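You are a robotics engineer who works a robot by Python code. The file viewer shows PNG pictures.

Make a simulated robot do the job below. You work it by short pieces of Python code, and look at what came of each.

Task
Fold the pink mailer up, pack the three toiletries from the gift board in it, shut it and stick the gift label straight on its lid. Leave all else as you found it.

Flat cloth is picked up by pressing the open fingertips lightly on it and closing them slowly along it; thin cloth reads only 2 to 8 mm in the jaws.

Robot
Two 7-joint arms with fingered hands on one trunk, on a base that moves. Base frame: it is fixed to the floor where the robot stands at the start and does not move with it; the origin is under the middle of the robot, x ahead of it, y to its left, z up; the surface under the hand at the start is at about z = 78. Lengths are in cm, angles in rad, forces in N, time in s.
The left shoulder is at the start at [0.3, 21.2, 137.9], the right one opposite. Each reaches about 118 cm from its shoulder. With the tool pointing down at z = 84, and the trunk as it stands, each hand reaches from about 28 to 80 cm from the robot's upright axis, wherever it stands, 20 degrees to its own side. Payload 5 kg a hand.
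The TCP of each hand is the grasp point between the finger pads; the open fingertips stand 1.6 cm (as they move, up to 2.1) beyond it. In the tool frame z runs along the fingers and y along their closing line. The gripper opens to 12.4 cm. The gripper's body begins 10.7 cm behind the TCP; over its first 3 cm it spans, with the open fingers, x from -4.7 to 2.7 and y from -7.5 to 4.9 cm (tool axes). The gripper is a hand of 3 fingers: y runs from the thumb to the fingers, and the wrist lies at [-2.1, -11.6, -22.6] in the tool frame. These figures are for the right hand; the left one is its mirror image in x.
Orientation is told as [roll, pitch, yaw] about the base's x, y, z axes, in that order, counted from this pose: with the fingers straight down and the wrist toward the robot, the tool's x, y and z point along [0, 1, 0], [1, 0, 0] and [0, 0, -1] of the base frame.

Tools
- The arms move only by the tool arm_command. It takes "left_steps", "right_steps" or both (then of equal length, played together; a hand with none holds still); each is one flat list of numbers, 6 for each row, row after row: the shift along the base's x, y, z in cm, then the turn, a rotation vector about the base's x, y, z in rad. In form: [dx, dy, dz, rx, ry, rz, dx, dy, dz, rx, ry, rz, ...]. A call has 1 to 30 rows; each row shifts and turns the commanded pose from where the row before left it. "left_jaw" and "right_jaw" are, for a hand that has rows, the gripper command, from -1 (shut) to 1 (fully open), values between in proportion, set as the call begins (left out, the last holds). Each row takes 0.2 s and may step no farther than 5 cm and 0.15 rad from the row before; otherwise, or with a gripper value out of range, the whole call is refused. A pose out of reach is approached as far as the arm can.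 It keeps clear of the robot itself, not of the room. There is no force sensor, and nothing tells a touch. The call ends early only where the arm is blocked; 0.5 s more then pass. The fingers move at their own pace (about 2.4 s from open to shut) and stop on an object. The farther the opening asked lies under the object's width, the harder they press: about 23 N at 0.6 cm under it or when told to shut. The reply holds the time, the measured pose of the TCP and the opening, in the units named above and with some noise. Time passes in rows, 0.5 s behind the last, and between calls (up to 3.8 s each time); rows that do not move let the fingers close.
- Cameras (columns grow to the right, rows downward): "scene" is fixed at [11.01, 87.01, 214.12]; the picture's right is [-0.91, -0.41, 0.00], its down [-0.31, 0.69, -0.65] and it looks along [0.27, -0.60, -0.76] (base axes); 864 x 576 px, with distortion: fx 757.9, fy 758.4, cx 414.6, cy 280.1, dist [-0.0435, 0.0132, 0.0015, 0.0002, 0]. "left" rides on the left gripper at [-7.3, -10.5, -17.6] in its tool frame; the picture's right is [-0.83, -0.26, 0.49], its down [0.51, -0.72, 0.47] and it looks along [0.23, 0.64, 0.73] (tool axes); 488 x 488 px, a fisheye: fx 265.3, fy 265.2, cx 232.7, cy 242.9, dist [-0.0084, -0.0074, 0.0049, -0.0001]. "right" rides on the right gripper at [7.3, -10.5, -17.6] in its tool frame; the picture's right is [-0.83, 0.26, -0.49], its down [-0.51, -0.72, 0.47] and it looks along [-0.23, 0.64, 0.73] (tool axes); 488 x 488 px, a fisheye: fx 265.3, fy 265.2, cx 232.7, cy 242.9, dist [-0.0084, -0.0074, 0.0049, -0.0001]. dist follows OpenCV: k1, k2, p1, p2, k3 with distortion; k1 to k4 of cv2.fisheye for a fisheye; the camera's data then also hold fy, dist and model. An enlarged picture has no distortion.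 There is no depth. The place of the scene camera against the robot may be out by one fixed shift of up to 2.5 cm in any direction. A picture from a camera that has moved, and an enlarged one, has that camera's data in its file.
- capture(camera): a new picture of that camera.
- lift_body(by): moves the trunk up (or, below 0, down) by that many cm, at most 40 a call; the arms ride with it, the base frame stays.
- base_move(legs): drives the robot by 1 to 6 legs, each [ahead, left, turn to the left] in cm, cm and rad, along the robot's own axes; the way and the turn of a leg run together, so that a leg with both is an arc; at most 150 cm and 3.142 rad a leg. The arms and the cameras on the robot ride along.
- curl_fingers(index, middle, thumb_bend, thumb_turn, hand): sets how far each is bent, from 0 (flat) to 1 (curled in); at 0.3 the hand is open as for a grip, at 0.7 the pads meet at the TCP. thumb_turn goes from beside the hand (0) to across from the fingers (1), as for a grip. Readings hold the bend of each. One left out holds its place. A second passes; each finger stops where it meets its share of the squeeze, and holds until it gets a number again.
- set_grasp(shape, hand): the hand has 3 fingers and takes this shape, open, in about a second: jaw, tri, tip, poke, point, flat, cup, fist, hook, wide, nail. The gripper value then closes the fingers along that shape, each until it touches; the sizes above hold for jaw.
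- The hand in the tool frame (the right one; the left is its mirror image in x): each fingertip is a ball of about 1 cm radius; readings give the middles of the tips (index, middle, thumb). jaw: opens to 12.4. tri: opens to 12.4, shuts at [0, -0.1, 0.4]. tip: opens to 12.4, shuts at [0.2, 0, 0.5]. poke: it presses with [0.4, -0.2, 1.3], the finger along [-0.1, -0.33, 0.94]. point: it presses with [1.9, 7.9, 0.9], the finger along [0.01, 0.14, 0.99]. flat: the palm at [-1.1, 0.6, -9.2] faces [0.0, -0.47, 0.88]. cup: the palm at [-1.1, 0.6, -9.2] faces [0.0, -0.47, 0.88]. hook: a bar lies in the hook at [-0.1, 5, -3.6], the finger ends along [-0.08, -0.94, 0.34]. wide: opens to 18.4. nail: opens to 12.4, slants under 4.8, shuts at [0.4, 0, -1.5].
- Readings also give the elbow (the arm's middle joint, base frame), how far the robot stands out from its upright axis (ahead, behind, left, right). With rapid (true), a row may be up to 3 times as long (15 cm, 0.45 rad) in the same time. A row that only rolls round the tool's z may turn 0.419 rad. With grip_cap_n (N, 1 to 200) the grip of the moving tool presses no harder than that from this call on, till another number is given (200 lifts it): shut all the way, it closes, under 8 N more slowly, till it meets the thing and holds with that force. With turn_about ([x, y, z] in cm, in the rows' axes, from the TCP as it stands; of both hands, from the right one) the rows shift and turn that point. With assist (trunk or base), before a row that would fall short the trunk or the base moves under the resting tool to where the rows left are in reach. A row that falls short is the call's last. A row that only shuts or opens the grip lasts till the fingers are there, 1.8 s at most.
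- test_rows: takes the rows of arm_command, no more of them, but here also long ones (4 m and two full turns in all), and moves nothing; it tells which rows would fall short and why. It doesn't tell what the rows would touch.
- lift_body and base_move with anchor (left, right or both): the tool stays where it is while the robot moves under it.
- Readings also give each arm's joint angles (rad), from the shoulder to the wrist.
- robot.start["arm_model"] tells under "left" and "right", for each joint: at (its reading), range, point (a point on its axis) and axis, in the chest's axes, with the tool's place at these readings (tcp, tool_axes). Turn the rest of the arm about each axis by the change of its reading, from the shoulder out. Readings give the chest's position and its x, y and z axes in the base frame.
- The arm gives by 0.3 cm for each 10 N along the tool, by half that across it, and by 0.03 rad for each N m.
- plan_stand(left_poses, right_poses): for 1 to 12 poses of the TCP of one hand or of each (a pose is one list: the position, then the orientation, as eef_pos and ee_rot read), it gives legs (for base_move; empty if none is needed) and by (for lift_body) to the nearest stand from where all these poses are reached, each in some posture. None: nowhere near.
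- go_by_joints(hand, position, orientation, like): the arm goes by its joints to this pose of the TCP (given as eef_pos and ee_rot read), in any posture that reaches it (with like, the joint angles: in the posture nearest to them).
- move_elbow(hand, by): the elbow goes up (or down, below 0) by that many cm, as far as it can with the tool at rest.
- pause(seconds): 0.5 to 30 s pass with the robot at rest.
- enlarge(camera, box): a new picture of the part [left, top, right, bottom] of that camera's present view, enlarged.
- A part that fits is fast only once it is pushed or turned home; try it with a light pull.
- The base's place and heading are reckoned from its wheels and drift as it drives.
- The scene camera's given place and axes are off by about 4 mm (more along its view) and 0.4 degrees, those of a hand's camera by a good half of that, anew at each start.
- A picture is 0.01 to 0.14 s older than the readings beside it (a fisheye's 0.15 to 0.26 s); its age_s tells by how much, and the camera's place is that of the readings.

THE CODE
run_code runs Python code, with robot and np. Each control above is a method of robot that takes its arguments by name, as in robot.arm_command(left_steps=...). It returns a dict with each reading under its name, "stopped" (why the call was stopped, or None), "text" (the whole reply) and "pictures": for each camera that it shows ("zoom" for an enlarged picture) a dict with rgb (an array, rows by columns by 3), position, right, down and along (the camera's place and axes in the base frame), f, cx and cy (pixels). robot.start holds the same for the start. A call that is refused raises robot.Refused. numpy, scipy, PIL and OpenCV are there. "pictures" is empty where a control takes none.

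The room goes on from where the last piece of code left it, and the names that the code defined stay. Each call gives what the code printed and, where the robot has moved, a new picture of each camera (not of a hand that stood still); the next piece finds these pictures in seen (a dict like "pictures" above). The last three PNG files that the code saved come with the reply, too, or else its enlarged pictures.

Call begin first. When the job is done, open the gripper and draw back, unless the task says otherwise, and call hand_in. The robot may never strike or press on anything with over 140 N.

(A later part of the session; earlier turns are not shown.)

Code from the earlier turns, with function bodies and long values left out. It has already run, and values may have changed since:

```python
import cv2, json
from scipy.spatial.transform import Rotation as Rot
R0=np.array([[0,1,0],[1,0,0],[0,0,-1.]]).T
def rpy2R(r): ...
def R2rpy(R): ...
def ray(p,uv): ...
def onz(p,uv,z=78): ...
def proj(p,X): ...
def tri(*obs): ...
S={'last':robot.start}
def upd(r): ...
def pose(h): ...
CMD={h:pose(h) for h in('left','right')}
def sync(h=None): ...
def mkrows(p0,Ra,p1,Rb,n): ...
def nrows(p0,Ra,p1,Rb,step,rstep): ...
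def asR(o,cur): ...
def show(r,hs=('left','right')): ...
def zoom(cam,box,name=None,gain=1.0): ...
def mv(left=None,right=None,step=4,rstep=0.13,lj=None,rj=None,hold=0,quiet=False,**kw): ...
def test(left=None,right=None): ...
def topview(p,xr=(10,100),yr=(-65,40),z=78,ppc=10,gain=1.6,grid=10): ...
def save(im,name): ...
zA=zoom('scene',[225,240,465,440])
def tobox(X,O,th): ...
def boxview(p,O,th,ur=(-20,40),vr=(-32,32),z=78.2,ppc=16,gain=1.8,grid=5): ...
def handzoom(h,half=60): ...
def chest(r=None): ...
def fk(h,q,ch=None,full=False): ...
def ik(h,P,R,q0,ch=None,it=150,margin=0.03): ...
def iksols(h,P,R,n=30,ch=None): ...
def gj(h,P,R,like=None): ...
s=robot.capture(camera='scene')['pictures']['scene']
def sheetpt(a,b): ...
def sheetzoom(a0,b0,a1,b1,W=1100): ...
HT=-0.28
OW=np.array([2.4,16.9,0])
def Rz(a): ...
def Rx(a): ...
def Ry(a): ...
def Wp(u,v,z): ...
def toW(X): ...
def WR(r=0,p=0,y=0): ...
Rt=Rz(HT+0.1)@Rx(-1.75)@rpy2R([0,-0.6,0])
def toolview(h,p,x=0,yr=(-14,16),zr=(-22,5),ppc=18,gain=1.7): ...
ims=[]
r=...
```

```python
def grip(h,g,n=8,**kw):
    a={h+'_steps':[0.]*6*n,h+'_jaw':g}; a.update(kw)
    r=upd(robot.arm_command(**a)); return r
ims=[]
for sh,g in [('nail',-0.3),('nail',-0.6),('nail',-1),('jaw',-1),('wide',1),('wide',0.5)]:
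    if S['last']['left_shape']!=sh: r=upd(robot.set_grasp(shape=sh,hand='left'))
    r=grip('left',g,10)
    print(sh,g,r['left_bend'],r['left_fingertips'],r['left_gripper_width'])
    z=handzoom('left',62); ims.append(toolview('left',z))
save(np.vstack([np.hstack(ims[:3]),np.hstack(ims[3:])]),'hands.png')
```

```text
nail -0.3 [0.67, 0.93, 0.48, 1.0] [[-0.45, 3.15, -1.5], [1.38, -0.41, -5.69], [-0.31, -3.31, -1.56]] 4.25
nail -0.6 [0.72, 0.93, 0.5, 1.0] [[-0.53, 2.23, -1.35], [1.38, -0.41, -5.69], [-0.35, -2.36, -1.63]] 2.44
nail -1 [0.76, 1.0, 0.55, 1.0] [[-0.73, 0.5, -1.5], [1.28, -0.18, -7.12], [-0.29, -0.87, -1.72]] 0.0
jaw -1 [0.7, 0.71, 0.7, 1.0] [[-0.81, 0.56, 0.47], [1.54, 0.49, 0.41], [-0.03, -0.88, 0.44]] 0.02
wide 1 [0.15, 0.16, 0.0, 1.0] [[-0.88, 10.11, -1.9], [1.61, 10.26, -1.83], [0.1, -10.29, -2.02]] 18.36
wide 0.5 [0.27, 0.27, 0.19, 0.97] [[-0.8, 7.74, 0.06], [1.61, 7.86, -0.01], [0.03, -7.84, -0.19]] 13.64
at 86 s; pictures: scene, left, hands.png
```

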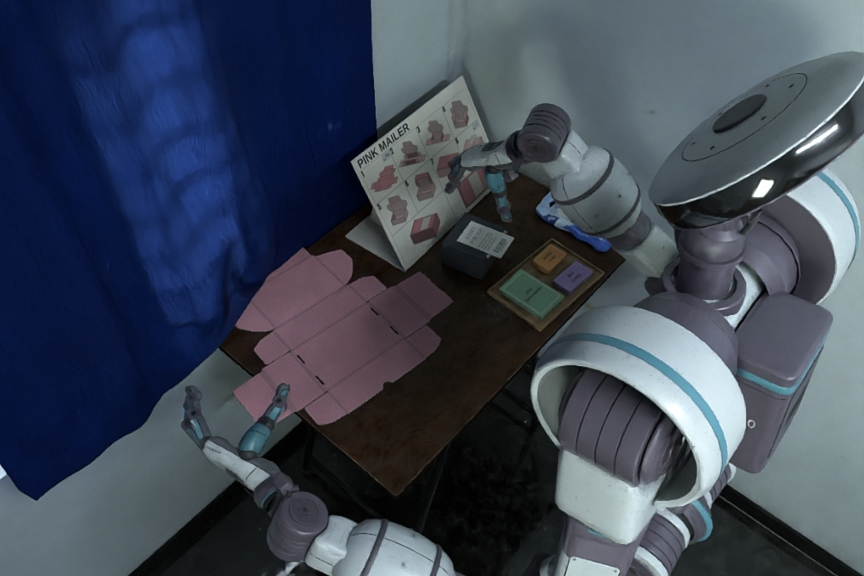

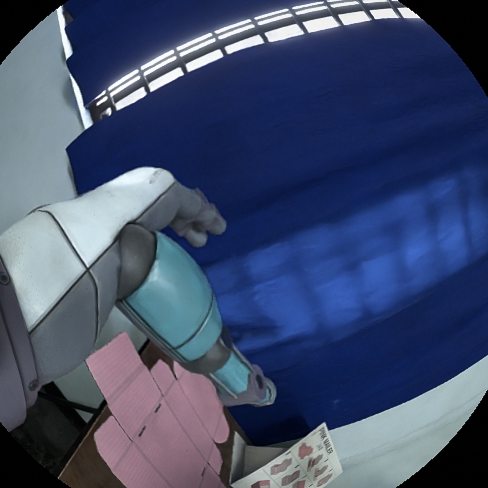

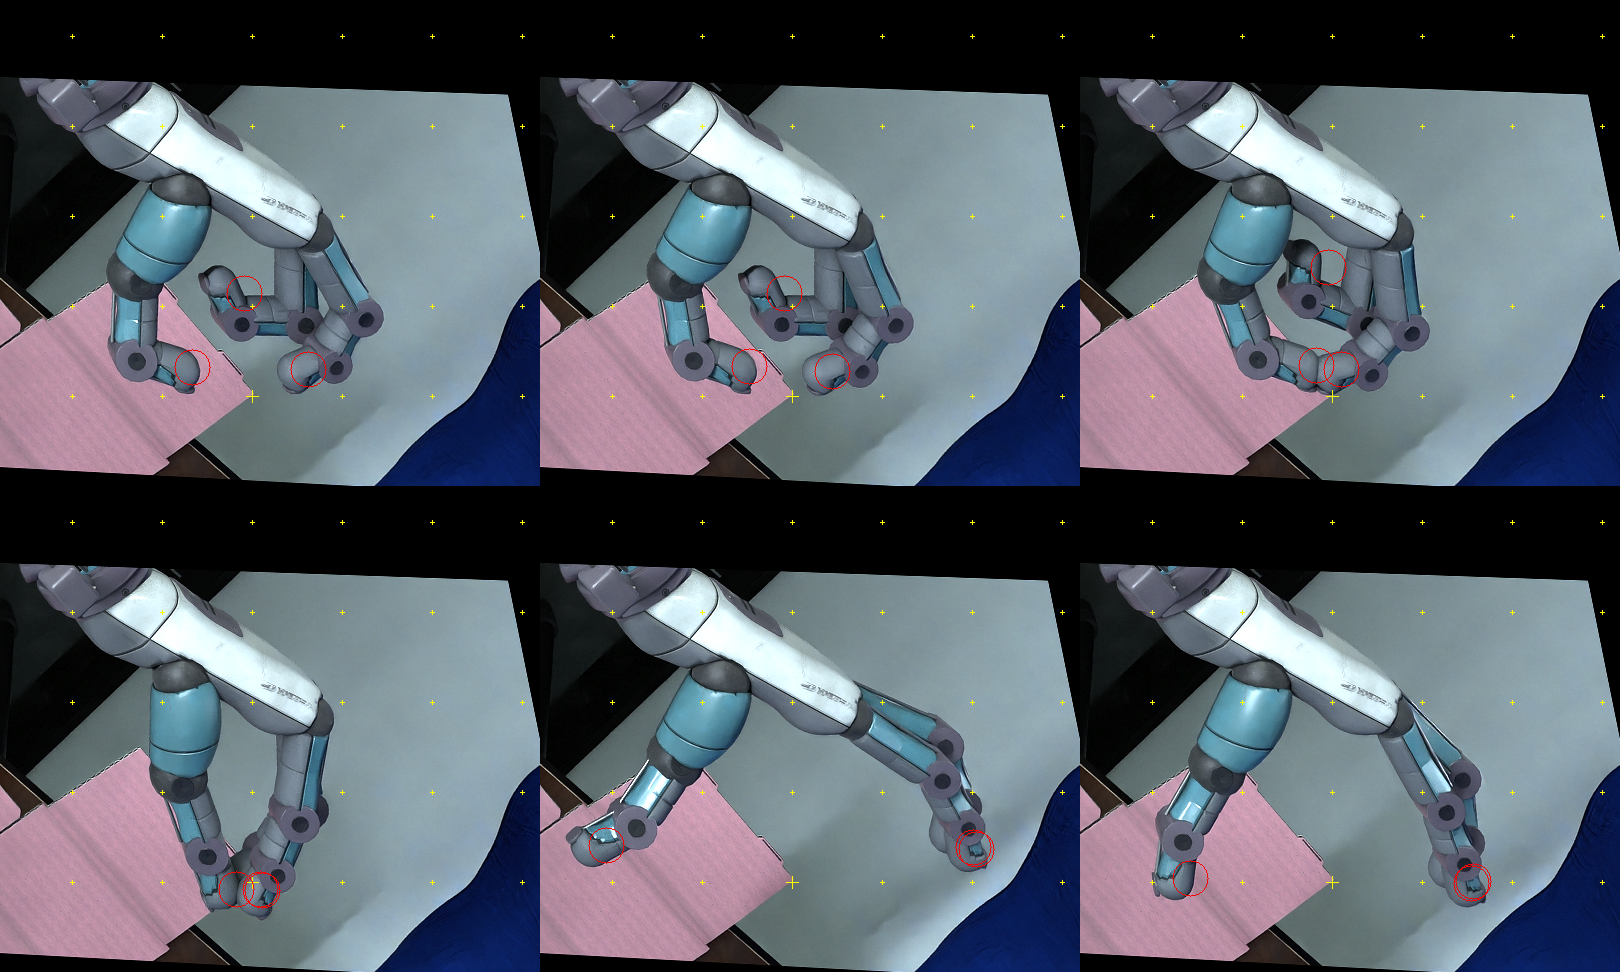

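```python
r=upd(robot.set_grasp(shape='jaw',hand='left'))
r=mv(left=(Wp(58,24,94),WR(0,0,0)),right=(Wp(55,-14,95),WR(0,0,0)))
r=upd(robot.pause(seconds=0.6))
def cap(c): return robot.capture(camera=c)['pictures'][c]
pl=cap('left');pr=cap('right')
zl=zoom('left',[270,170,488,388]); zr=zoom('right',[10,170,228,388])
```

```text
left [65.07 24.07 93.92] [0.003, -0.001, -0.28] w 12.38 err [ 0.3   0.13 -0.08] q [ 0.35  0.66 -0.34  2.13  0.39 -1.46  0.58]
  right [ 51.45 -11.67  94.89] [-0.001, 0.0, -0.282] w 12.39 err [ 0.06  0.08 -0.11] q [ 0.31  0.3  -0.33  2.21  0.1  -1.66  0.44]
at 91 s; pictures: scene, right, left, 094_zoom.png, 095_zoom.png
```

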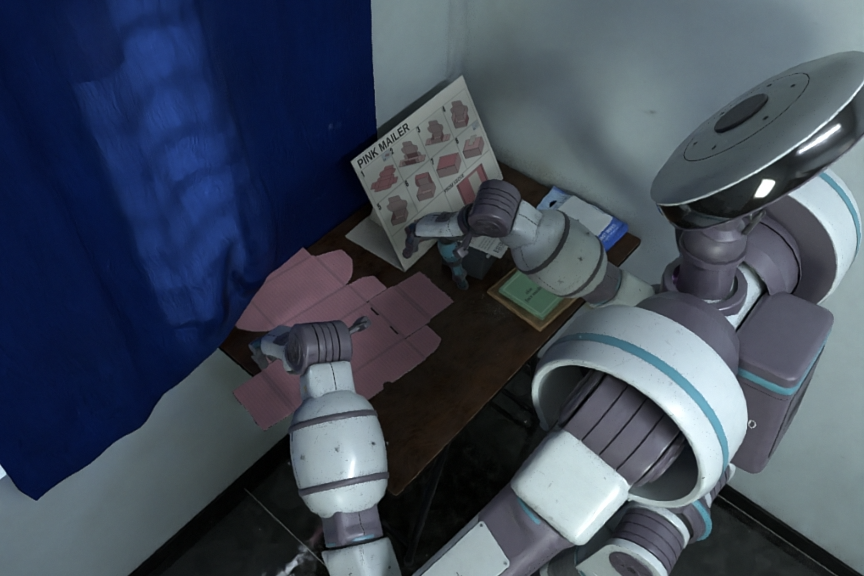

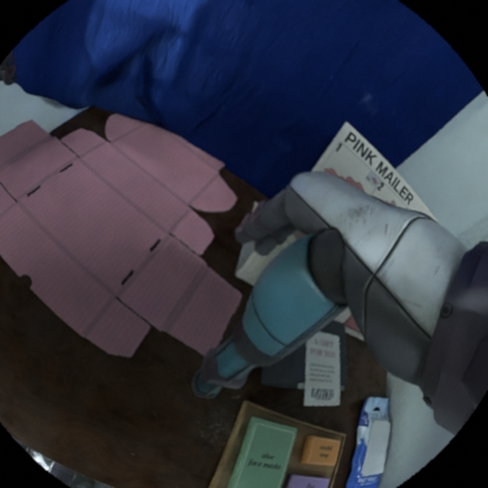

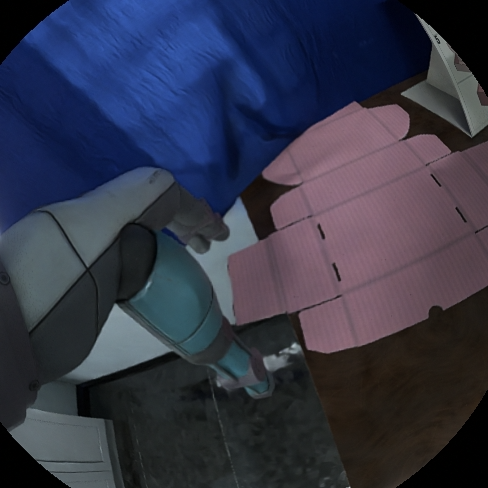

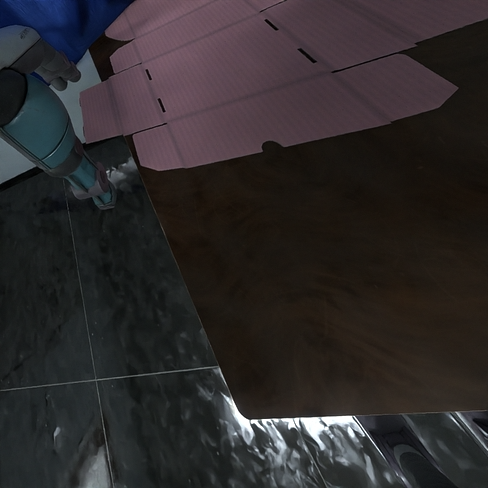

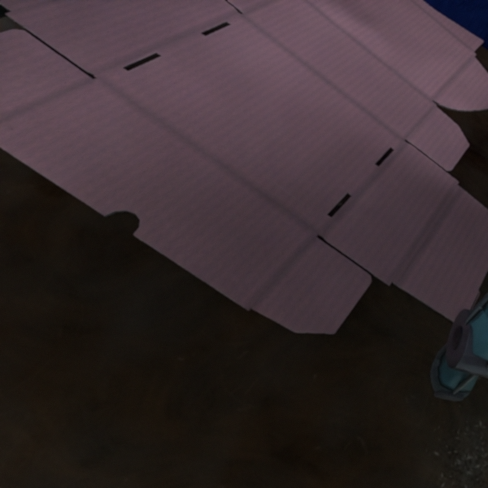

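```python
def dark(p,uv,r=7):
    g=p['rgb'][:,:,0].astype(float); u,v=int(round(uv[0])),int(round(uv[1]))
    w=g[v-r:v+r+1,u-r:u+r+1]; m=np.clip(np.median(w)*0.7-w,0,None)
    yy,xx=np.mgrid[-r:r+1,-r:r+1]
    return np.array([u+(m*xx).sum()/m.sum(),v+(m*yy).sum()/m.sum()])
sl={'LB':((322,231),(66,168),(305,342),(148,75),(215,29)),'LF':((336,271),(34,191),(360,403),(161,105),(142,62)),'RB':((436,180),(155,245),(517,205),(271,25),(384,157)),'RF':((461,214),(128,277),(574,259),(307,55),(339,205))}
SL={}
for k,(a,b,c_,d,e) in sl.items():
    A=dark(pl,a,11);B=dark(pr,b,9);Cc=dark(zA,c_,15);D=dark(zl,d,11);E=dark(zr,e,19)
    X,res=tri((pl,A),(pr,B)); X2,res2=tri((zl,D),(zr,E))
    SL[k]=(X2,Cc)
    print(k,X,res,X2,res2,'scene',onz(zA,Cc,78.1),'L',onz(zl,D,78.1),'R',onz(zr,E,78.1))
```

```text
LB [73.18 11.24 78.36] [0.14, 0.14] [73.22 11.23 78.27] [0.22, 0.22] scene [72.49 10.72 78.1 ] L [73.57 11.08 78.1 ] R [73.08 11.31 78.1 ]
LF [66.82 14.25 78.39] [0.2, 0.2] [66.87 14.24 78.22] [0.17, 0.17] scene [66.13 13.77 78.1 ] L [67.09 14.15 78.1 ] R [66.76 14.32 78.1 ]
RB [64.18 -7.01 78.52] [0.3, 0.3] [64.3  -7.16 78.39] [0.2, 0.2] scene [63.74 -7.76 78.1 ] L [64.59 -7.55 78.1 ] R [64.25 -7.13 78.1 ]
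RF [58.03 -4.1  78.53] [0.2, 0.2] [57.94 -4.14 78.38] [0.16, 0.16] scene [57.29 -4.69 78.1 ] L [58.13 -4.46 78.1 ] R [57.89 -4.1  78.1 ]
at 91 s; pictures: none, as the robot has not moved
```

```python
SOFF=np.array([0.7,0.52,0.0])
def fixs(p):
    p=dict(p); p['position']=np.array(p['position'])+SOFF; return p
def cap(c):
    p=robot.capture(camera=c)['pictures'][c]
    return fixs(p) if c=='scene' else p
def zoom(cam,box):
    p=robot.enlarge(camera=cam,box=[int(x) for x in box])['pictures']['zoom']
    return fixs(p) if cam=='scene' else p
s=fixs(s)
BOX={'O':np.array([65.5,3.67,78.0]),'th':-0.4435}
def Bp(u,v,z): return BOX['O']+Rz(BOX['th'])@np.array([u,v,z],float)
def toB(X): return Rz(-BOX['th'])@(np.array(X,float)-BOX['O'])
def BR(r=0,p=0,y=0): return Rz(BOX['th'])@rpy2R([r,p,y])
def tips(h):
    P,R=pose(h); return np.array([P+R@np.array(t) for t in S['last'][h+'_fingertips']])
r=mv(left=(Wp(55,36,96),WR(0,0,0)),right=(Bp(0,-2,10),BR()),rj=0.2,hold=3)
print(S['last']['right_fingertips'])
r=mv(right=(Bp(0,-2,2.6),BR()))
for z in (2.2,1.9,1.7,1.5,1.3):
    r=mv(right=(Bp(0,-2,z),BR()),quiet=True)
    print(z,round(r['right_eef_pos'][2]-78,2),r['right_bend'],tips('right')[:,2],r['right_fingertips'])
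```

```text
left [65.46 36.49 95.94] [0.003, -0.002, -0.28] w 12.38 err [ 0.25  0.19 -0.06] q [ 0.18  0.85 -0.1   2.15  0.61 -1.34  0.5 ]
  right [64.75  1.98 87.9 ] [-0.001, -0.001, -0.44] w 7.42 err [ 0.11  0.12 -0.1 ] q [ 0.61  0.21 -0.78  1.79 -0.04 -1.59  0.92]
[[0.82, 4.54, 0.59], [-1.45, 4.73, 0.43], [0.0, -4.8, 0.42]]
  right [64.89  2.1  80.47] [-0.001, 0.001, -0.44] w 7.45 err [ 0.25  0.24 -0.13] q [ 0.56  0.21 -0.81  1.68 -0.08 -1.45  0.96]
2.2 2.06 [0.46, 0.46, 0.46, 0.99] [79.48 79.63 79.64] [[0.82, 4.54, 0.59], [-1.45, 4.73, 0.43], [0.0, -4.8, 0.42]]
1.9 1.95 [0.46, 0.46, 0.46, 0.99] [79.37 79.53 79.52] [[0.82, 4.54, 0.59], [-1.45, 4.73, 0.43], [0.0, -4.8, 0.42]]
1.7 1.91 [0.46, 0.46, 0.46, 0.99] [79.51 79.5  79.47] [[0.77, 4.69, 0.42], [-1.45, 4.73, 0.43], [0.0, -4.8, 0.42]]
1.5 1.9 [0.46, 0.46, 0.46, 0.99] [79.41 79.48 79.47] [[0.88, 4.62, 0.5], [-1.45, 4.73, 0.43], [0.0, -4.8, 0.42]]
1.3 1.91 [0.46, 0.46, 0.46, 0.99] [79.44 79.5  79.47] [[0.88, 4.62, 0.5], [-1.45, 4.73, 0.43], [0.0, -4.8, 0.42]]
at 97 s; pictures: scene, right, left
```

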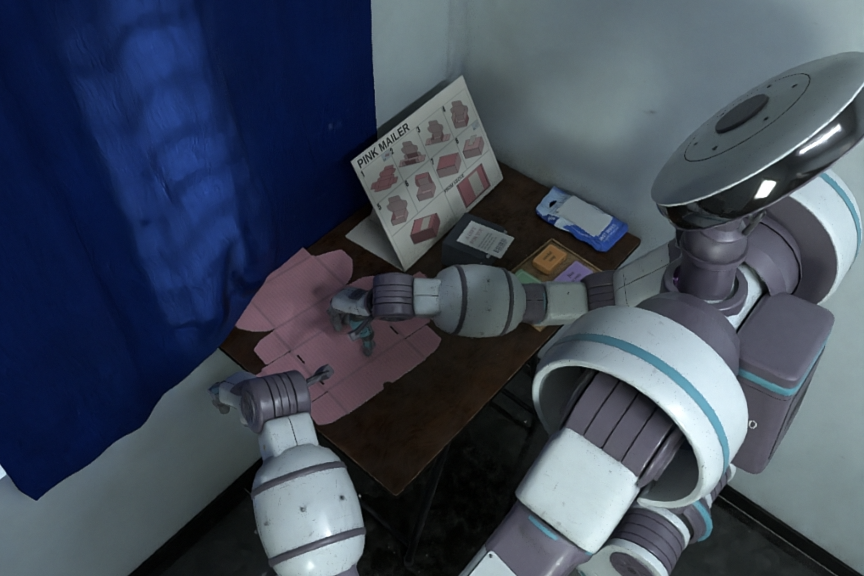

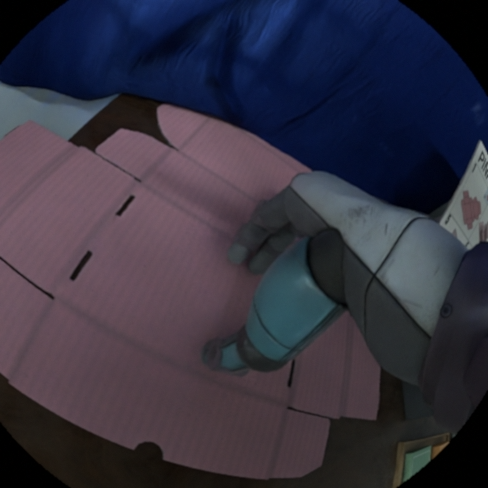

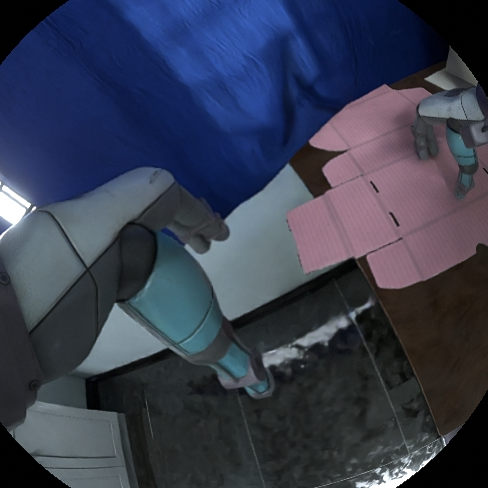

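```python
r=mv(right=(Bp(0,-2,1.75),BR()))
for uv in [(396,496),(220,347),(300,419),(640,238),(520,368)]: print(uv,toW(onz(s,uv,78)))
def slide(h,O1,th1,**kw):
    P,R=CMD[h]; loc=toB(P); Rl=Rz(-BOX['th'])@R
    BOX['O']=np.array([O1[0],O1[1],78.]);BOX['th']=th1
    return mv(**{h:(Bp(*loc),Rz(th1)@Rl)},**kw)
r=slide('right',Wp(54,8,0),-0.36,step=1.5,rstep=0.03)
```

```text
right [64.86  2.08 79.93] [-0.001, -0.005, -0.437] w 7.37 err [0.22 0.22 0.18] q [ 0.56  0.21 -0.81  1.67 -0.09 -1.43  0.97]
(396, 496) [32.96 24.52 78.  ]
(220, 347) [85.65 23.39 78.  ]
(300, 419) [59.05 24.61 78.  ]
(640, 238) [ 31.35 -66.42  78.  ]
(520, 368) [ 31.84 -14.89  78.  ]
  right [56.06  8.01 80.04] [0.001, -0.012, -0.362] w 7.45 err [0.26 0.22 0.29] q [ 0.44  0.24 -0.9   1.86 -0.16 -1.5   1.  ]
at 100 s; pictures: scene, right
```

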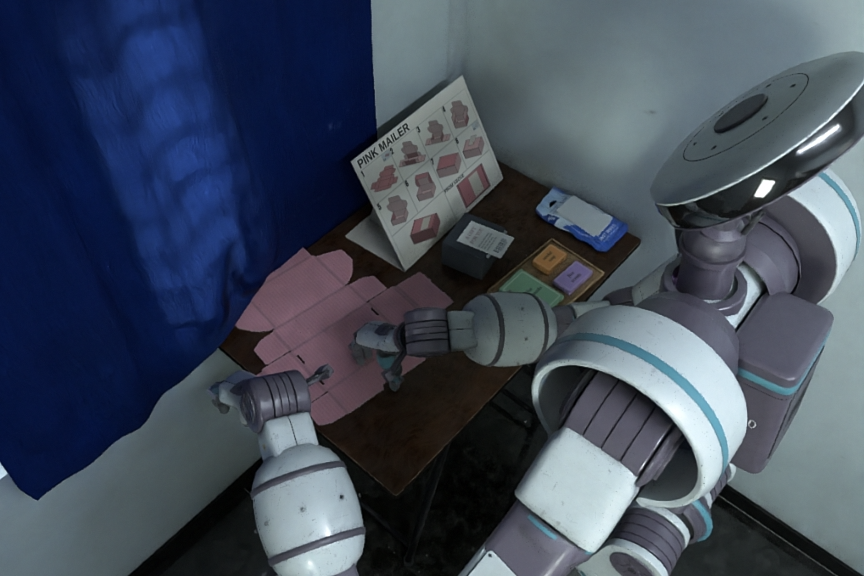

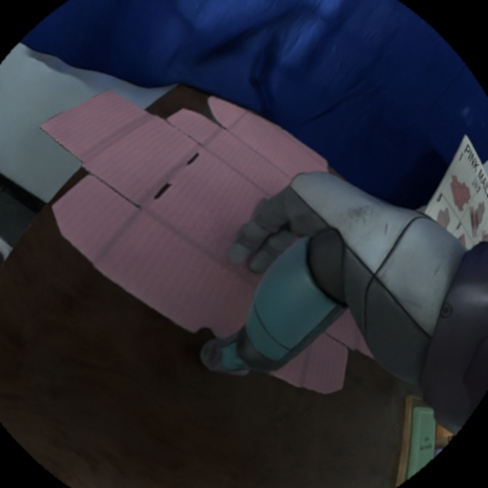

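```python
BOX={'O':np.array([65.5,3.67,78.0]),'th':-0.4435}
r=mv(right=(CMD['right'][0]+[0,0,6],None))
r=mv(right=(Wp(52,-12,94),WR()))
# blank model
ZB=0.12
def rotm(ax,a): return Rot.from_rotvec(np.array(ax,float)*a).as_matrix()
def mir(pts,sg): return [(u,sg*v) for u,v in pts]
PAN={}
PAN['base']=(None,None,None,[(-6.7,-10.85),(-6.7,10.85),(6.7,10.85),(6.7,-10.85)])
PAN['F']=('base',(-6.7,0),(0,1,0),[(-6.7,-10.45),(-14,-10.45),(-14,-1),(-13.1,0),(-14,1),(-14,10.45),(-6.7,10.45)])
PAN['B']=('base',(6.7,0),(0,-1,0),[(6.7,-10.45),(14.15,-10.45),(14.15,10.45),(6.7,10.45)])
PAN['lid']=('B',(14.15,0),(0,-1,0),[(14.15,-9.65),(27.15,-9.65),(27.15,9.65),(14.15,9.65)])
PAN['tuck']=('lid',(27.15,0),(0,-1,0),[(27.15,-9.4),(31.8,-9.4),(33.5,-7.7),(33.5,7.7),(31.8,9.4),(27.15,9.4)])
for n,sg in(('L',1),('R',-1)):
    PAN['eF'+n]=('F',(0,sg*10.45),(sg,0,0),mir([(-7.1,10.45),(-7.1,16.8),(-12.15,16.8),(-13.5,14.5),(-13.8,10.45)],sg))
    PAN['eB'+n]=('B',(0,sg*10.45),(sg,0,0),mir([(7.1,10.45),(7.1,16.8),(12.3,16.8),(13.7,14.4),(13.95,10.45)],sg))
    PAN['d'+n]=('lid',(0,sg*9.65),(sg,0,0),mir([(14.4,9.65),(14.8,11.5),(16.3,13.8),(18.8,15.7),(20.3,16.2),(24.3,16.2),(26.5,9.65)],sg))
    PAN['o'+n]=('base',(0,sg*10.85),(sg,0,0),mir([(-6.7,10.85),(-6.7,18.2),(6.7,18.2),(6.7,10.85)],sg))
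    PAN['r'+n]=('o'+n,(0,sg*18.2),(sg,0,0),mir([(-6.4,18.2),(-6.4,18.85),(6.4,18.85),(6.4,18.2)],sg))
    PAN['i'+n]=('r'+n,(0,sg*18.85),(sg,0,0),mir([(-6.4,18.85),(-6.1,26),(6.1,26),(6.4,18.85)],sg))
ANG={}
def ptf(n,ang):
    par,hp,ax,_=PAN[n]
    if par is None: return np.eye(3),np.zeros(3)
    R,t=ptf(par,ang); Ri=rotm(ax,np.radians(ang.get(n,0))); p=np.array([hp[0],hp[1],ZB])
    return R@Ri,t+R@(p-Ri@p)
def ppt(n,u,v,ang=None,w=0):
    R,t=ptf(n,ANG if ang is None else ang); return Bp(*(R@np.array([u,v,ZB+w])+t))
def overlay(p,ang=None,gain=1.7,sc=1,col=(0,255,0),only=None):
    im=np.clip(p['rgb'].astype(float)*gain,0,255).astype(np.uint8)
    if sc!=1: im=cv2.resize(im,None,fx=sc,fy=sc,interpolation=cv2.INTER_CUBIC)
    im=np.ascontiguousarray(im)
    for n in PAN:
        if only and n not in only: continue
        poly=PAN[n][3]; X=np.array([ppt(n,u,v,ang,0.08) for u,v in poly+poly[:1]])
        X=np.concatenate([np.linspace(X[i],X[i+1],8) for i in range(len(X)-1)])
        if ((X-p['position'])@np.array(p['along'])).min()<1: continue
        uv=(proj(p,X)+0.5)*sc-0.5
        cv2.polylines(im,[np.round(uv*8).astype(np.int32)],False,col,1,cv2.LINE_AA,3)
    return im
z=zoom('scene',[225,240,465,440]); save(overlay(z),'o.png')
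```

```text
right [55.74  8.03 85.64] [0.001, -0.004, -0.36] w 7.42 err [-0.06  0.24 -0.11] q [ 0.48  0.23 -0.88  1.96 -0.12 -1.62  0.96]
  right [49.04 -8.7  94.03] [-0.001, -0.002, -0.278] w 7.42 err [-0.02  0.3   0.03] q [ 0.42  0.57 -0.62  2.26  0.21 -1.62  0.8 ]
at 102 s; pictures: scene, right, o.png
```

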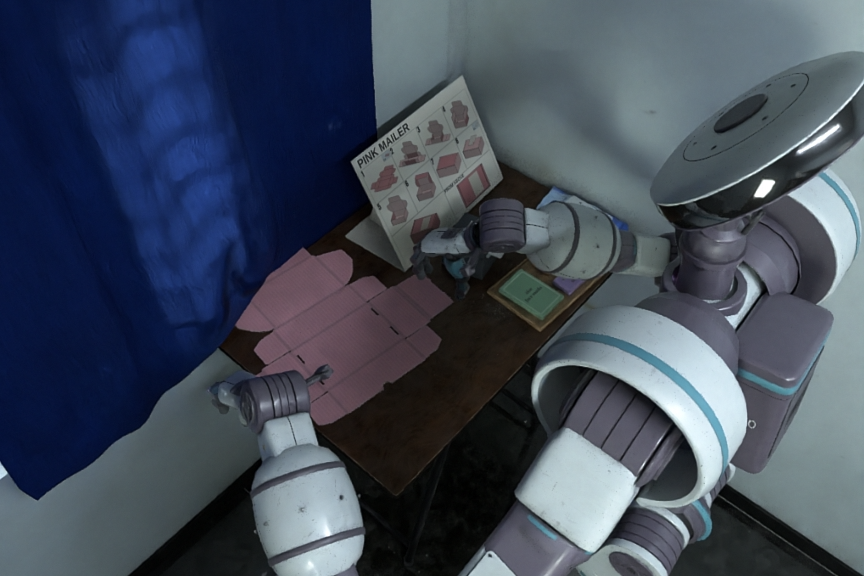

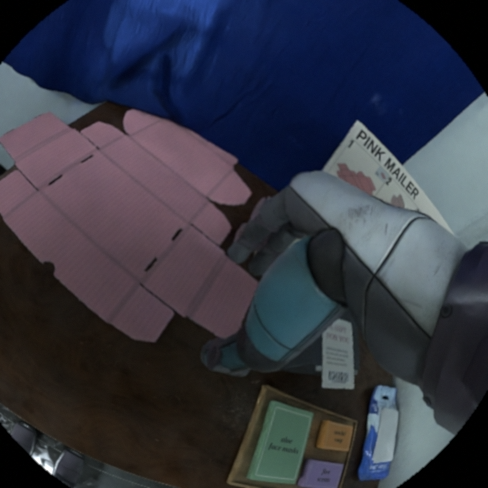

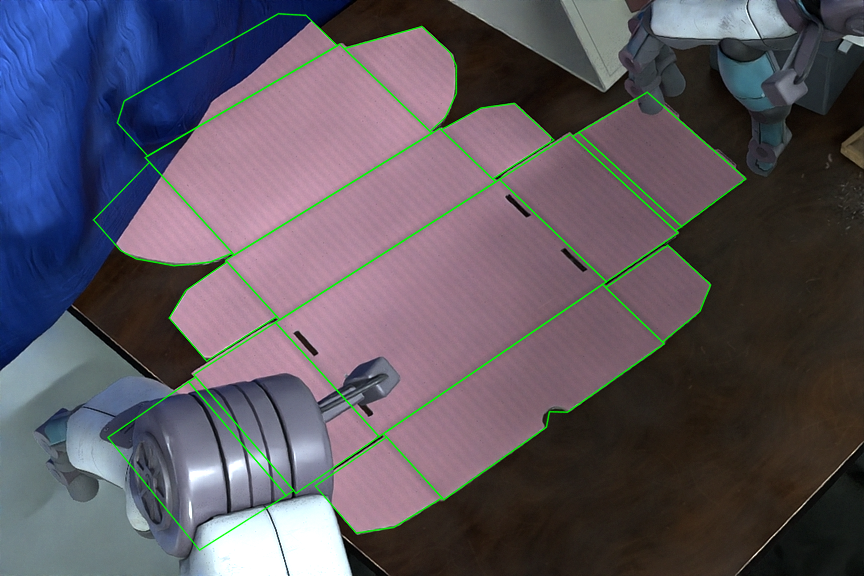

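```python
r=upd(robot.set_grasp(shape='flat',hand='right')); r=upd(robot.pause(seconds=0.7)); print(r['right_fingertips'])
def tipl(h,i): 
    f=np.array(S['last'][h+'_fingertips']); return f[i] if np.isscalar(i) else f[list(i)].mean(0)
def at(h,X,R,i=0,off=None):
    t=tipl(h,i) if off is None else np.array(off,float)
    return (np.array(X,float)-R@t,R)
Rr=BR(0,0,0.15)@Ry(-0.17)
print([ (Rr@np.array(t))[2] for t in r['right_fingertips']])
r=mv(right=[at('right',Bp(3,0,9),Rr,(0,1)),at('right',Bp(3,0,2.3),Rr,(0,1))])
for z in (1.8,1.5,1.2,0.9):
    r=mv(right=at('right',Bp(3,0,z),Rr,off=tipl('right',(0,1))) if z==1.8 else (CMD['right'][0]-[0,0,0.3],None),quiet=True)
    print(z,pose('right')[0]-CMD['right'][0],r['right_bend'],tips('right')[:,2])
```

```text
[[1.6, 11.93, -3.07], [-1.49, 13.08, -2.39], [5.07, 6.86, -5.8]]
[np.float64(2.7550534759051573), np.float64(2.607629293023674), np.float64(4.858637138305782)]
  right [56.34  5.75 77.51] [-0.17, 0.003, -0.288] w 0.0 err [ 0.25  0.24 -0.11] q [ 0.49  0.25 -0.96  1.79 -0.18 -1.54  0.9 ]
1.8 [ 0.17  0.18 -0.01] [0.0, 0.0, 0.7, 0.0] [79.83 79.68 81.95]
1.5 [0.15 0.18 0.03] [0.0, 0.0, 0.7, 0.0] [79.57 79.42 81.69]
1.2 [0.21 0.06 0.  ] [0.0, 0.0, 0.7, 0.0] [79.26 79.11 81.37]
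0.9 [0.19 0.18 0.12] [0.0, 0.0, 0.7, 0.0] [79.25 78.91 81.3 ]
at 108 s; pictures: scene, right
```

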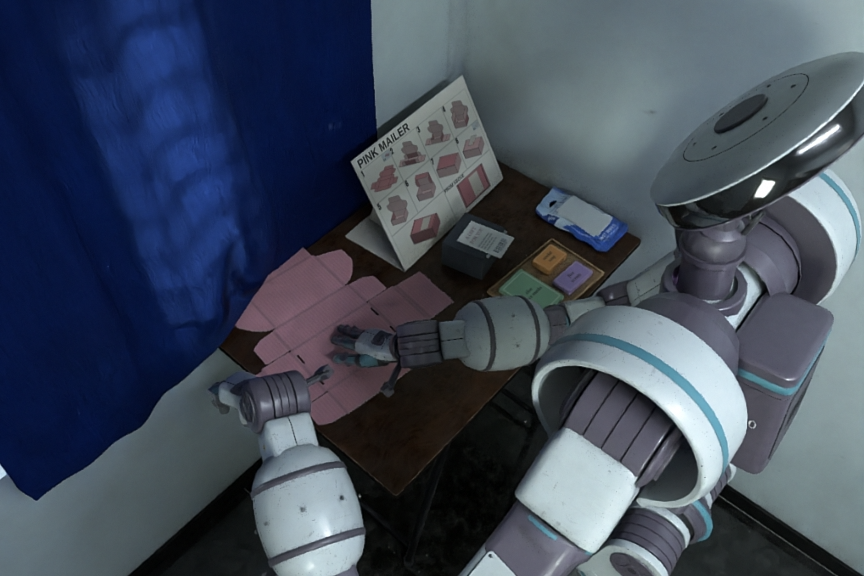

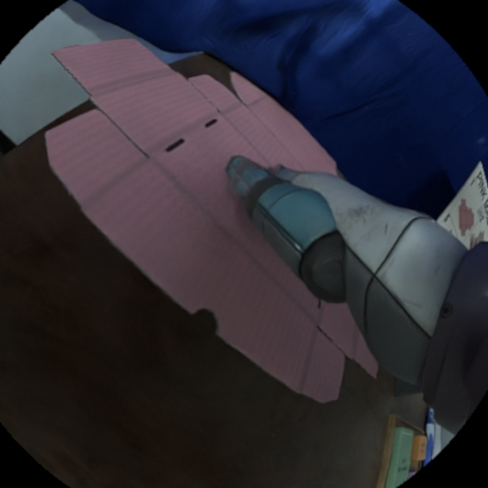

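```python
r=mv(right=(CMD['right'][0]-[0,0,0.3],None)); print(tips('right')[:,2])
r=slide('right',BOX['O']+Rz(HT)@np.array([-4,1,0]),BOX['th'],step=0.7); print(tips('right')[:,2])
z=zoom('scene',[225,240,465,440]); save(overlay(z),'o.png')
```

```text
right [56.29  5.76 75.98] [-0.168, -0.02, -0.289] w 11.93 err [0.2  0.25 0.06] q [ 0.48  0.25 -0.96  1.77 -0.21 -1.5   0.92]
[79.15 79.19 80.99]
  right [52.94  7.59 76.22] [-0.164, -0.028, -0.293] w 0.0 err [0.42 0.02 0.3 ] q [ 0.43  0.26 -1.    1.83 -0.26 -1.54  0.95]
[79.12 79.07 81.3 ]
at 111 s; pictures: scene, right, o.png
```

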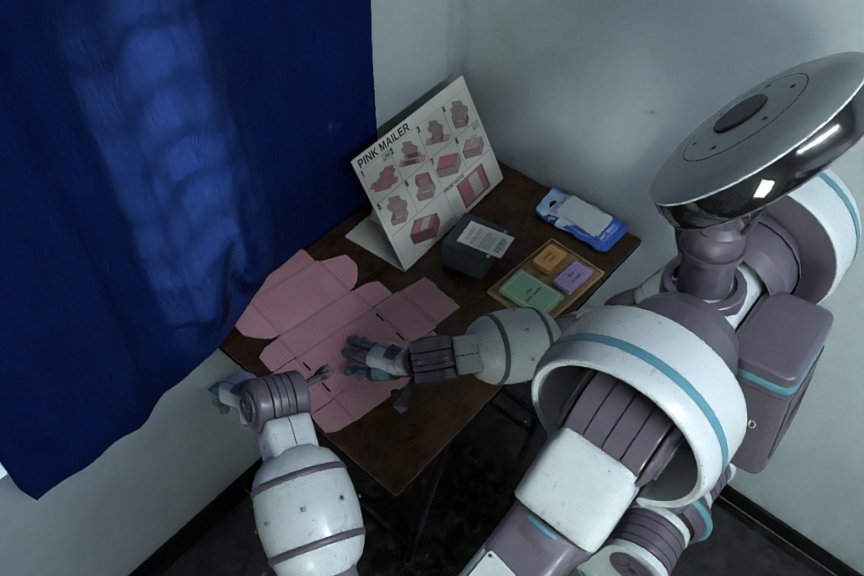

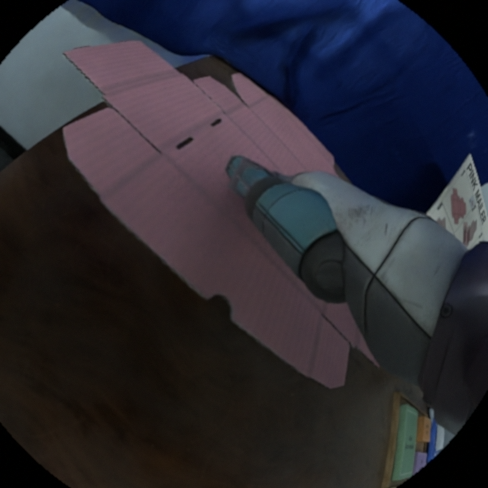

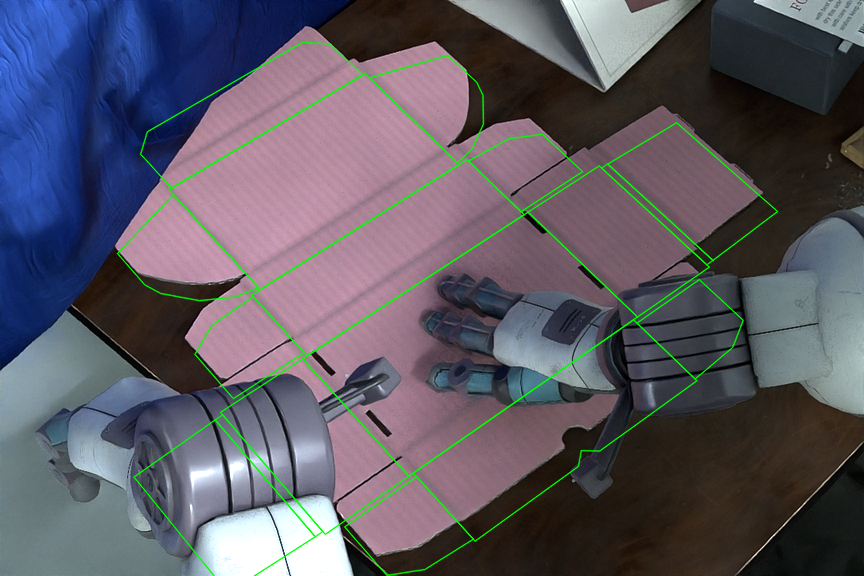

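```python
from scipy.optimize import least_squares
def fit(obs,free=('x','y','th'),apply=True,verbose=True):
    # obs: (pic,panel,u,v,(px,py))
    def setp(x):
        a=dict(ANG)
        for k,val in zip(free,x):
            if k=='x': BOX['O'][0]=val
            elif k=='y': BOX['O'][1]=val
            elif k=='z': BOX['O'][2]=val
            elif k=='th': BOX['th']=val
            else: a[k]=val
        return a
    old=(BOX['O'].copy(),BOX['th'])
    x0=[{'x':BOX['O'][0],'y':BOX['O'][1],'z':BOX['O'][2],'th':BOX['th']}.get(k,ANG.get(k,0)) for k in free]
    rs=[ray(o[0],o[4]) for o in obs]
    def f(x):
        a=setp(x); out=[]
        for o,(c,d) in zip(obs,rs):
            X=ppt(o[1],o[2],o[3],a,0.05)-c; out+=list(X-d*(X@d))
        return np.array(out)
    sol=least_squares(f,x0,x_scale=[0.05 if k=='th' else 1 if k in 'xyz' else 5 for k in free]); a=setp(sol.x)
    if verbose: print({k:round(float(v),3) for k,v in zip(free,sol.x)},'res',np.linalg.norm(f(sol.x).reshape(-1,3),axis=1),'W',toW(BOX['O']),round(BOX['th']-HT,3))
    if apply: ANG.update(a)
    else: BOX['O'],BOX['th']=old
    return sol
fit([(z,'base',3.62,10.22,(323,363)),(z,'base',-3.5,10.22,(378,423)),(z,'base',3.62,-10.25,(534,221)),(z,'base',-3.5,-10.25,(590,276)),(z,'iR',6.1,-26,(663,106))])
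fit([(z,'dR',24.3,-16.2,(436,41)),(z,'eBR',12.3,-16.8,(529,119)),(z,'eBL',12.3,16.8,(186,339))],free=('B','lid'),apply=False)
r=mv(right=(CMD['right'][0]-[0,0,0.3],None)); print(tips('right')[:,2])
r=slide('right',BOX['O']+Rz(HT)@np.array([-8,3,0]),BOX['th']+0.05,step=1.5); print(tips('right')[:,2])
z=zoom('scene',[235,260,475,460]); save(overlay(z),'o.png')
```

```text
{'x': 63.518, 'y': 4.587, 'th': -0.437} res [0.1  0.04 0.06 0.12 0.05] W [62.14  5.06 78.  ] -0.157
{'B': -2.138, 'lid': 3.347} res [0.11 0.05 0.08] W [62.14  5.06 78.  ] -0.157
  right [52.82  7.68 75.81] [-0.167, -0.027, -0.29] w 11.89 err [0.3  0.11 0.19] q [ 0.43  0.26 -1.    1.83 -0.26 -1.53  0.95]
[78.96 78.98 80.87]
  right [45.86 12.24 75.95] [-0.17, -0.038, -0.25] w 0.0 err [0.33 0.13 0.33] q [ 0.35  0.27 -1.1   1.94 -0.36 -1.59  0.99]
[79.04 78.94 81.07]
at 113 s; pictures: scene, right, o.png
```

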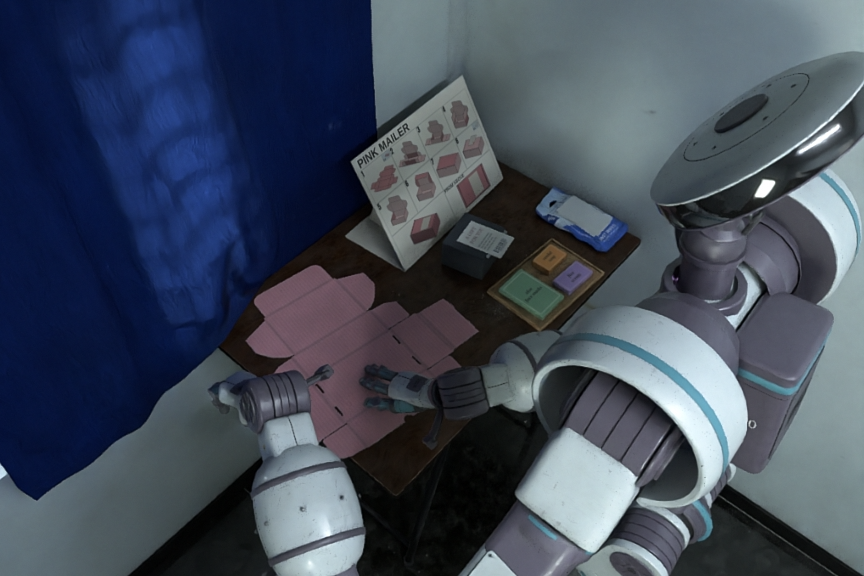

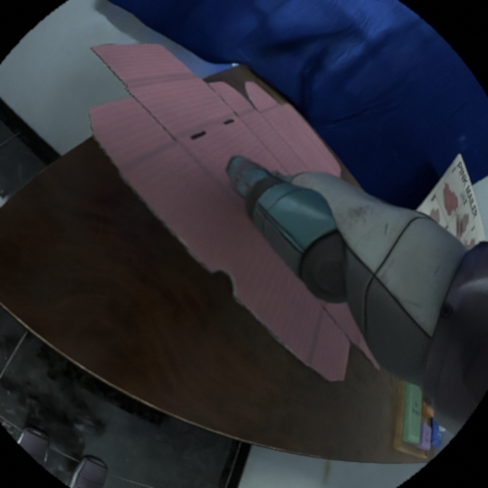

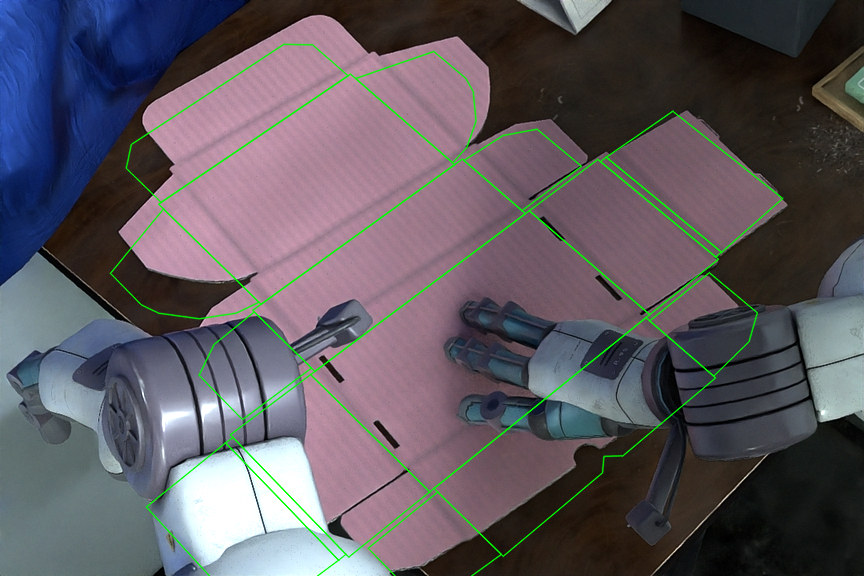

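```python
fit([(z,'base',3.62,10.22,(331,368)),(z,'base',-3.5,10.22,(386,434)),(z,'base',3.62,-10.25,(551,228)),(z,'base',-3.5,-10.25,(608,287)),(z,'iR',6.1,-26,(687,111)),(z,'dR',24.3,-16.2,(458,37)),(z,'dL',24.3,16.2,(119,233))])
for uv in [(143,112),(152,101),(170,88),(302,15),(322,15),(335,22),(367,54),(176,164)]: print(toB(onz(z,uv,78.2)))
r=mv(right=(CMD['right'][0]+[0,0,3],None))
r=upd(robot.set_grasp(shape='flat',hand='left')); r=upd(robot.pause(seconds=0.7))
FL=np.array([0,12.5,-2.68]);FR=np.array([0.05,12.5,-2.72])
Rl=Rz(BOX['th']-0.5)@Rx(0.17)@R0; Rr=Rz(BOX['th']+0.25)@Rx(-0.17)@R0
r=mv(left=[at('left',Bp(4,7.5,12),Rl,off=FL),at('left',Bp(4,7.5,2.5),Rl,off=FL)],right=[at('right',Bp(4,-6,4),Rr,off=FR),at('right',Bp(4,-6,2.5),Rr,off=FR)])
r=mv(left=at('left',Bp(4,7.5,0.3),Rl,off=FL),right=at('right',Bp(4,-6,0.3),Rr,off=FR),step=0.8)
print(tips('left')[:,2],tips('right')[:,2])
```

```text
{'x': 57.889, 'y': 8.717, 'th': -0.476} res [0.04 0.05 0.07 0.12 0.03 0.15 0.19] W [55.59  7.47 78.  ] -0.196
[33.41  8.5   0.2 ]
[33.95  7.34  0.2 ]
[34.23  5.48  0.2 ]
[34.25 -7.36  0.2 ]
[33.2  -8.68  0.2 ]
[31.87 -9.09  0.2 ]
[27.26 -9.18  0.2 ]
[27.15  9.2   0.2 ]
  right [45.73 12.35 78.55] [-0.171, -0.002, -0.243] w 11.91 err [ 0.2   0.24 -0.07] q [ 0.37  0.25 -1.07  1.98 -0.31 -1.66  0.94]
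  left [58.48 24.42 77.78] [0.167, 0.002, -0.97] w 11.9 err [ 0.22  0.26 -0.08] q [ 0.18  0.78 -0.5   1.99  0.56 -0.94 -0.06]
  right [46.54  4.04 77.76] [-0.176, 0.001, -0.222] w 11.91 err [ 0.14  0.18 -0.07] q [ 0.37  0.4  -1.    2.02 -0.21 -1.56  0.91]
  left [58.37 24.25 75.84] [0.168, -0.021, -0.968] w 0.0 err [0.11 0.09 0.18] q [ 0.16  0.77 -0.5   1.96  0.55 -0.87 -0.08]
  right [46.5   4.01 75.91] [-0.17, -0.03, -0.223] w 0.02 err [0.1  0.15 0.28] q [ 0.35  0.4  -1.01  1.99 -0.25 -1.5   0.93]
[78.99 79.05 80.78] [79.05 79.14 80.97]
at 119 s; pictures: scene, right, left
```

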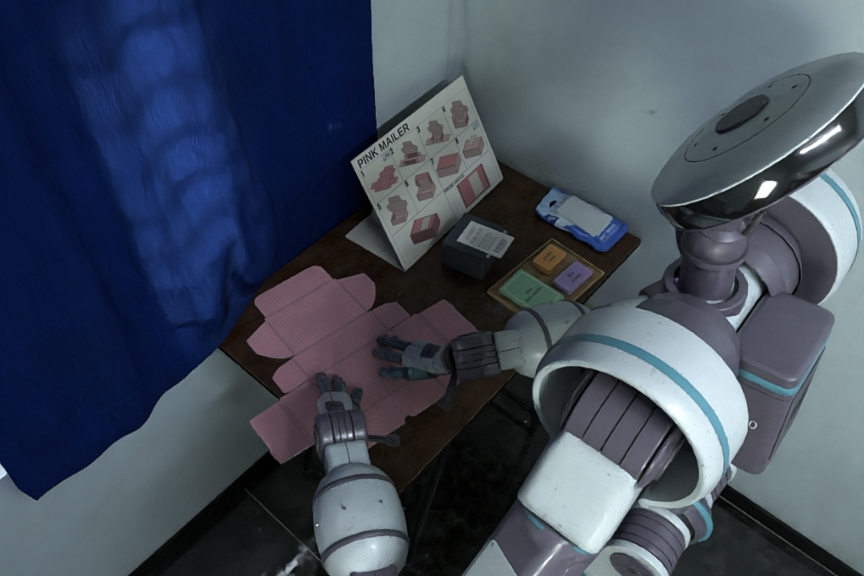

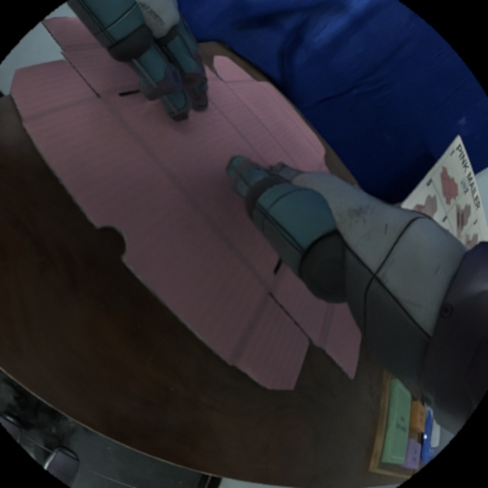

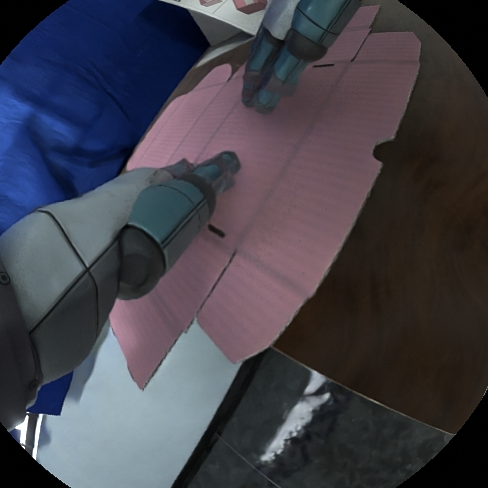

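```python
PAN['tuck']=('lid',(27.15,0),(0,-1,0),[(27.15,-9.2),(32.3,-9.1),(33.5,-8.5),(34.2,-7.2),(34.2,7.2),(33.5,8.5),(32.3,9.1),(27.15,9.2)])
def slide2(O1,th1,**kw):
    locs={h:(toB(CMD[h][0]),Rz(-BOX['th'])@CMD[h][1]) for h in CMD}
    BOX['O']=np.array([O1[0],O1[1],78.]);BOX['th']=th1
    return mv(**{h:(Bp(*l[0]),Rz(th1)@l[1]) for h,l in locs.items()},**kw)
r=mv(left=(CMD['left'][0]-[0,0,0.2],None),right=(CMD['right'][0]-[0,0,0.1],None),quiet=True)
r=slide2(Wp(48,13.8,0),HT,step=1.2,rstep=0.02)
z=zoom('scene',[235,270,475,500]); save(overlay(z),'o.png')
```

```text
left [49.92 32.11 75.94] [0.172, -0.039, -0.787] w 11.9 err [ 0.23 -0.    0.48] q [-0.2   0.83 -0.3   2.14  0.33 -0.82  0.16]
  right [42.3  10.07 75.91] [-0.17, -0.041, -0.036] w 11.92 err [0.28 0.18 0.38] q [ 0.32  0.41 -1.11  2.05 -0.29 -1.45  0.87]
at 123 s; pictures: scene, right, left, o.png
```

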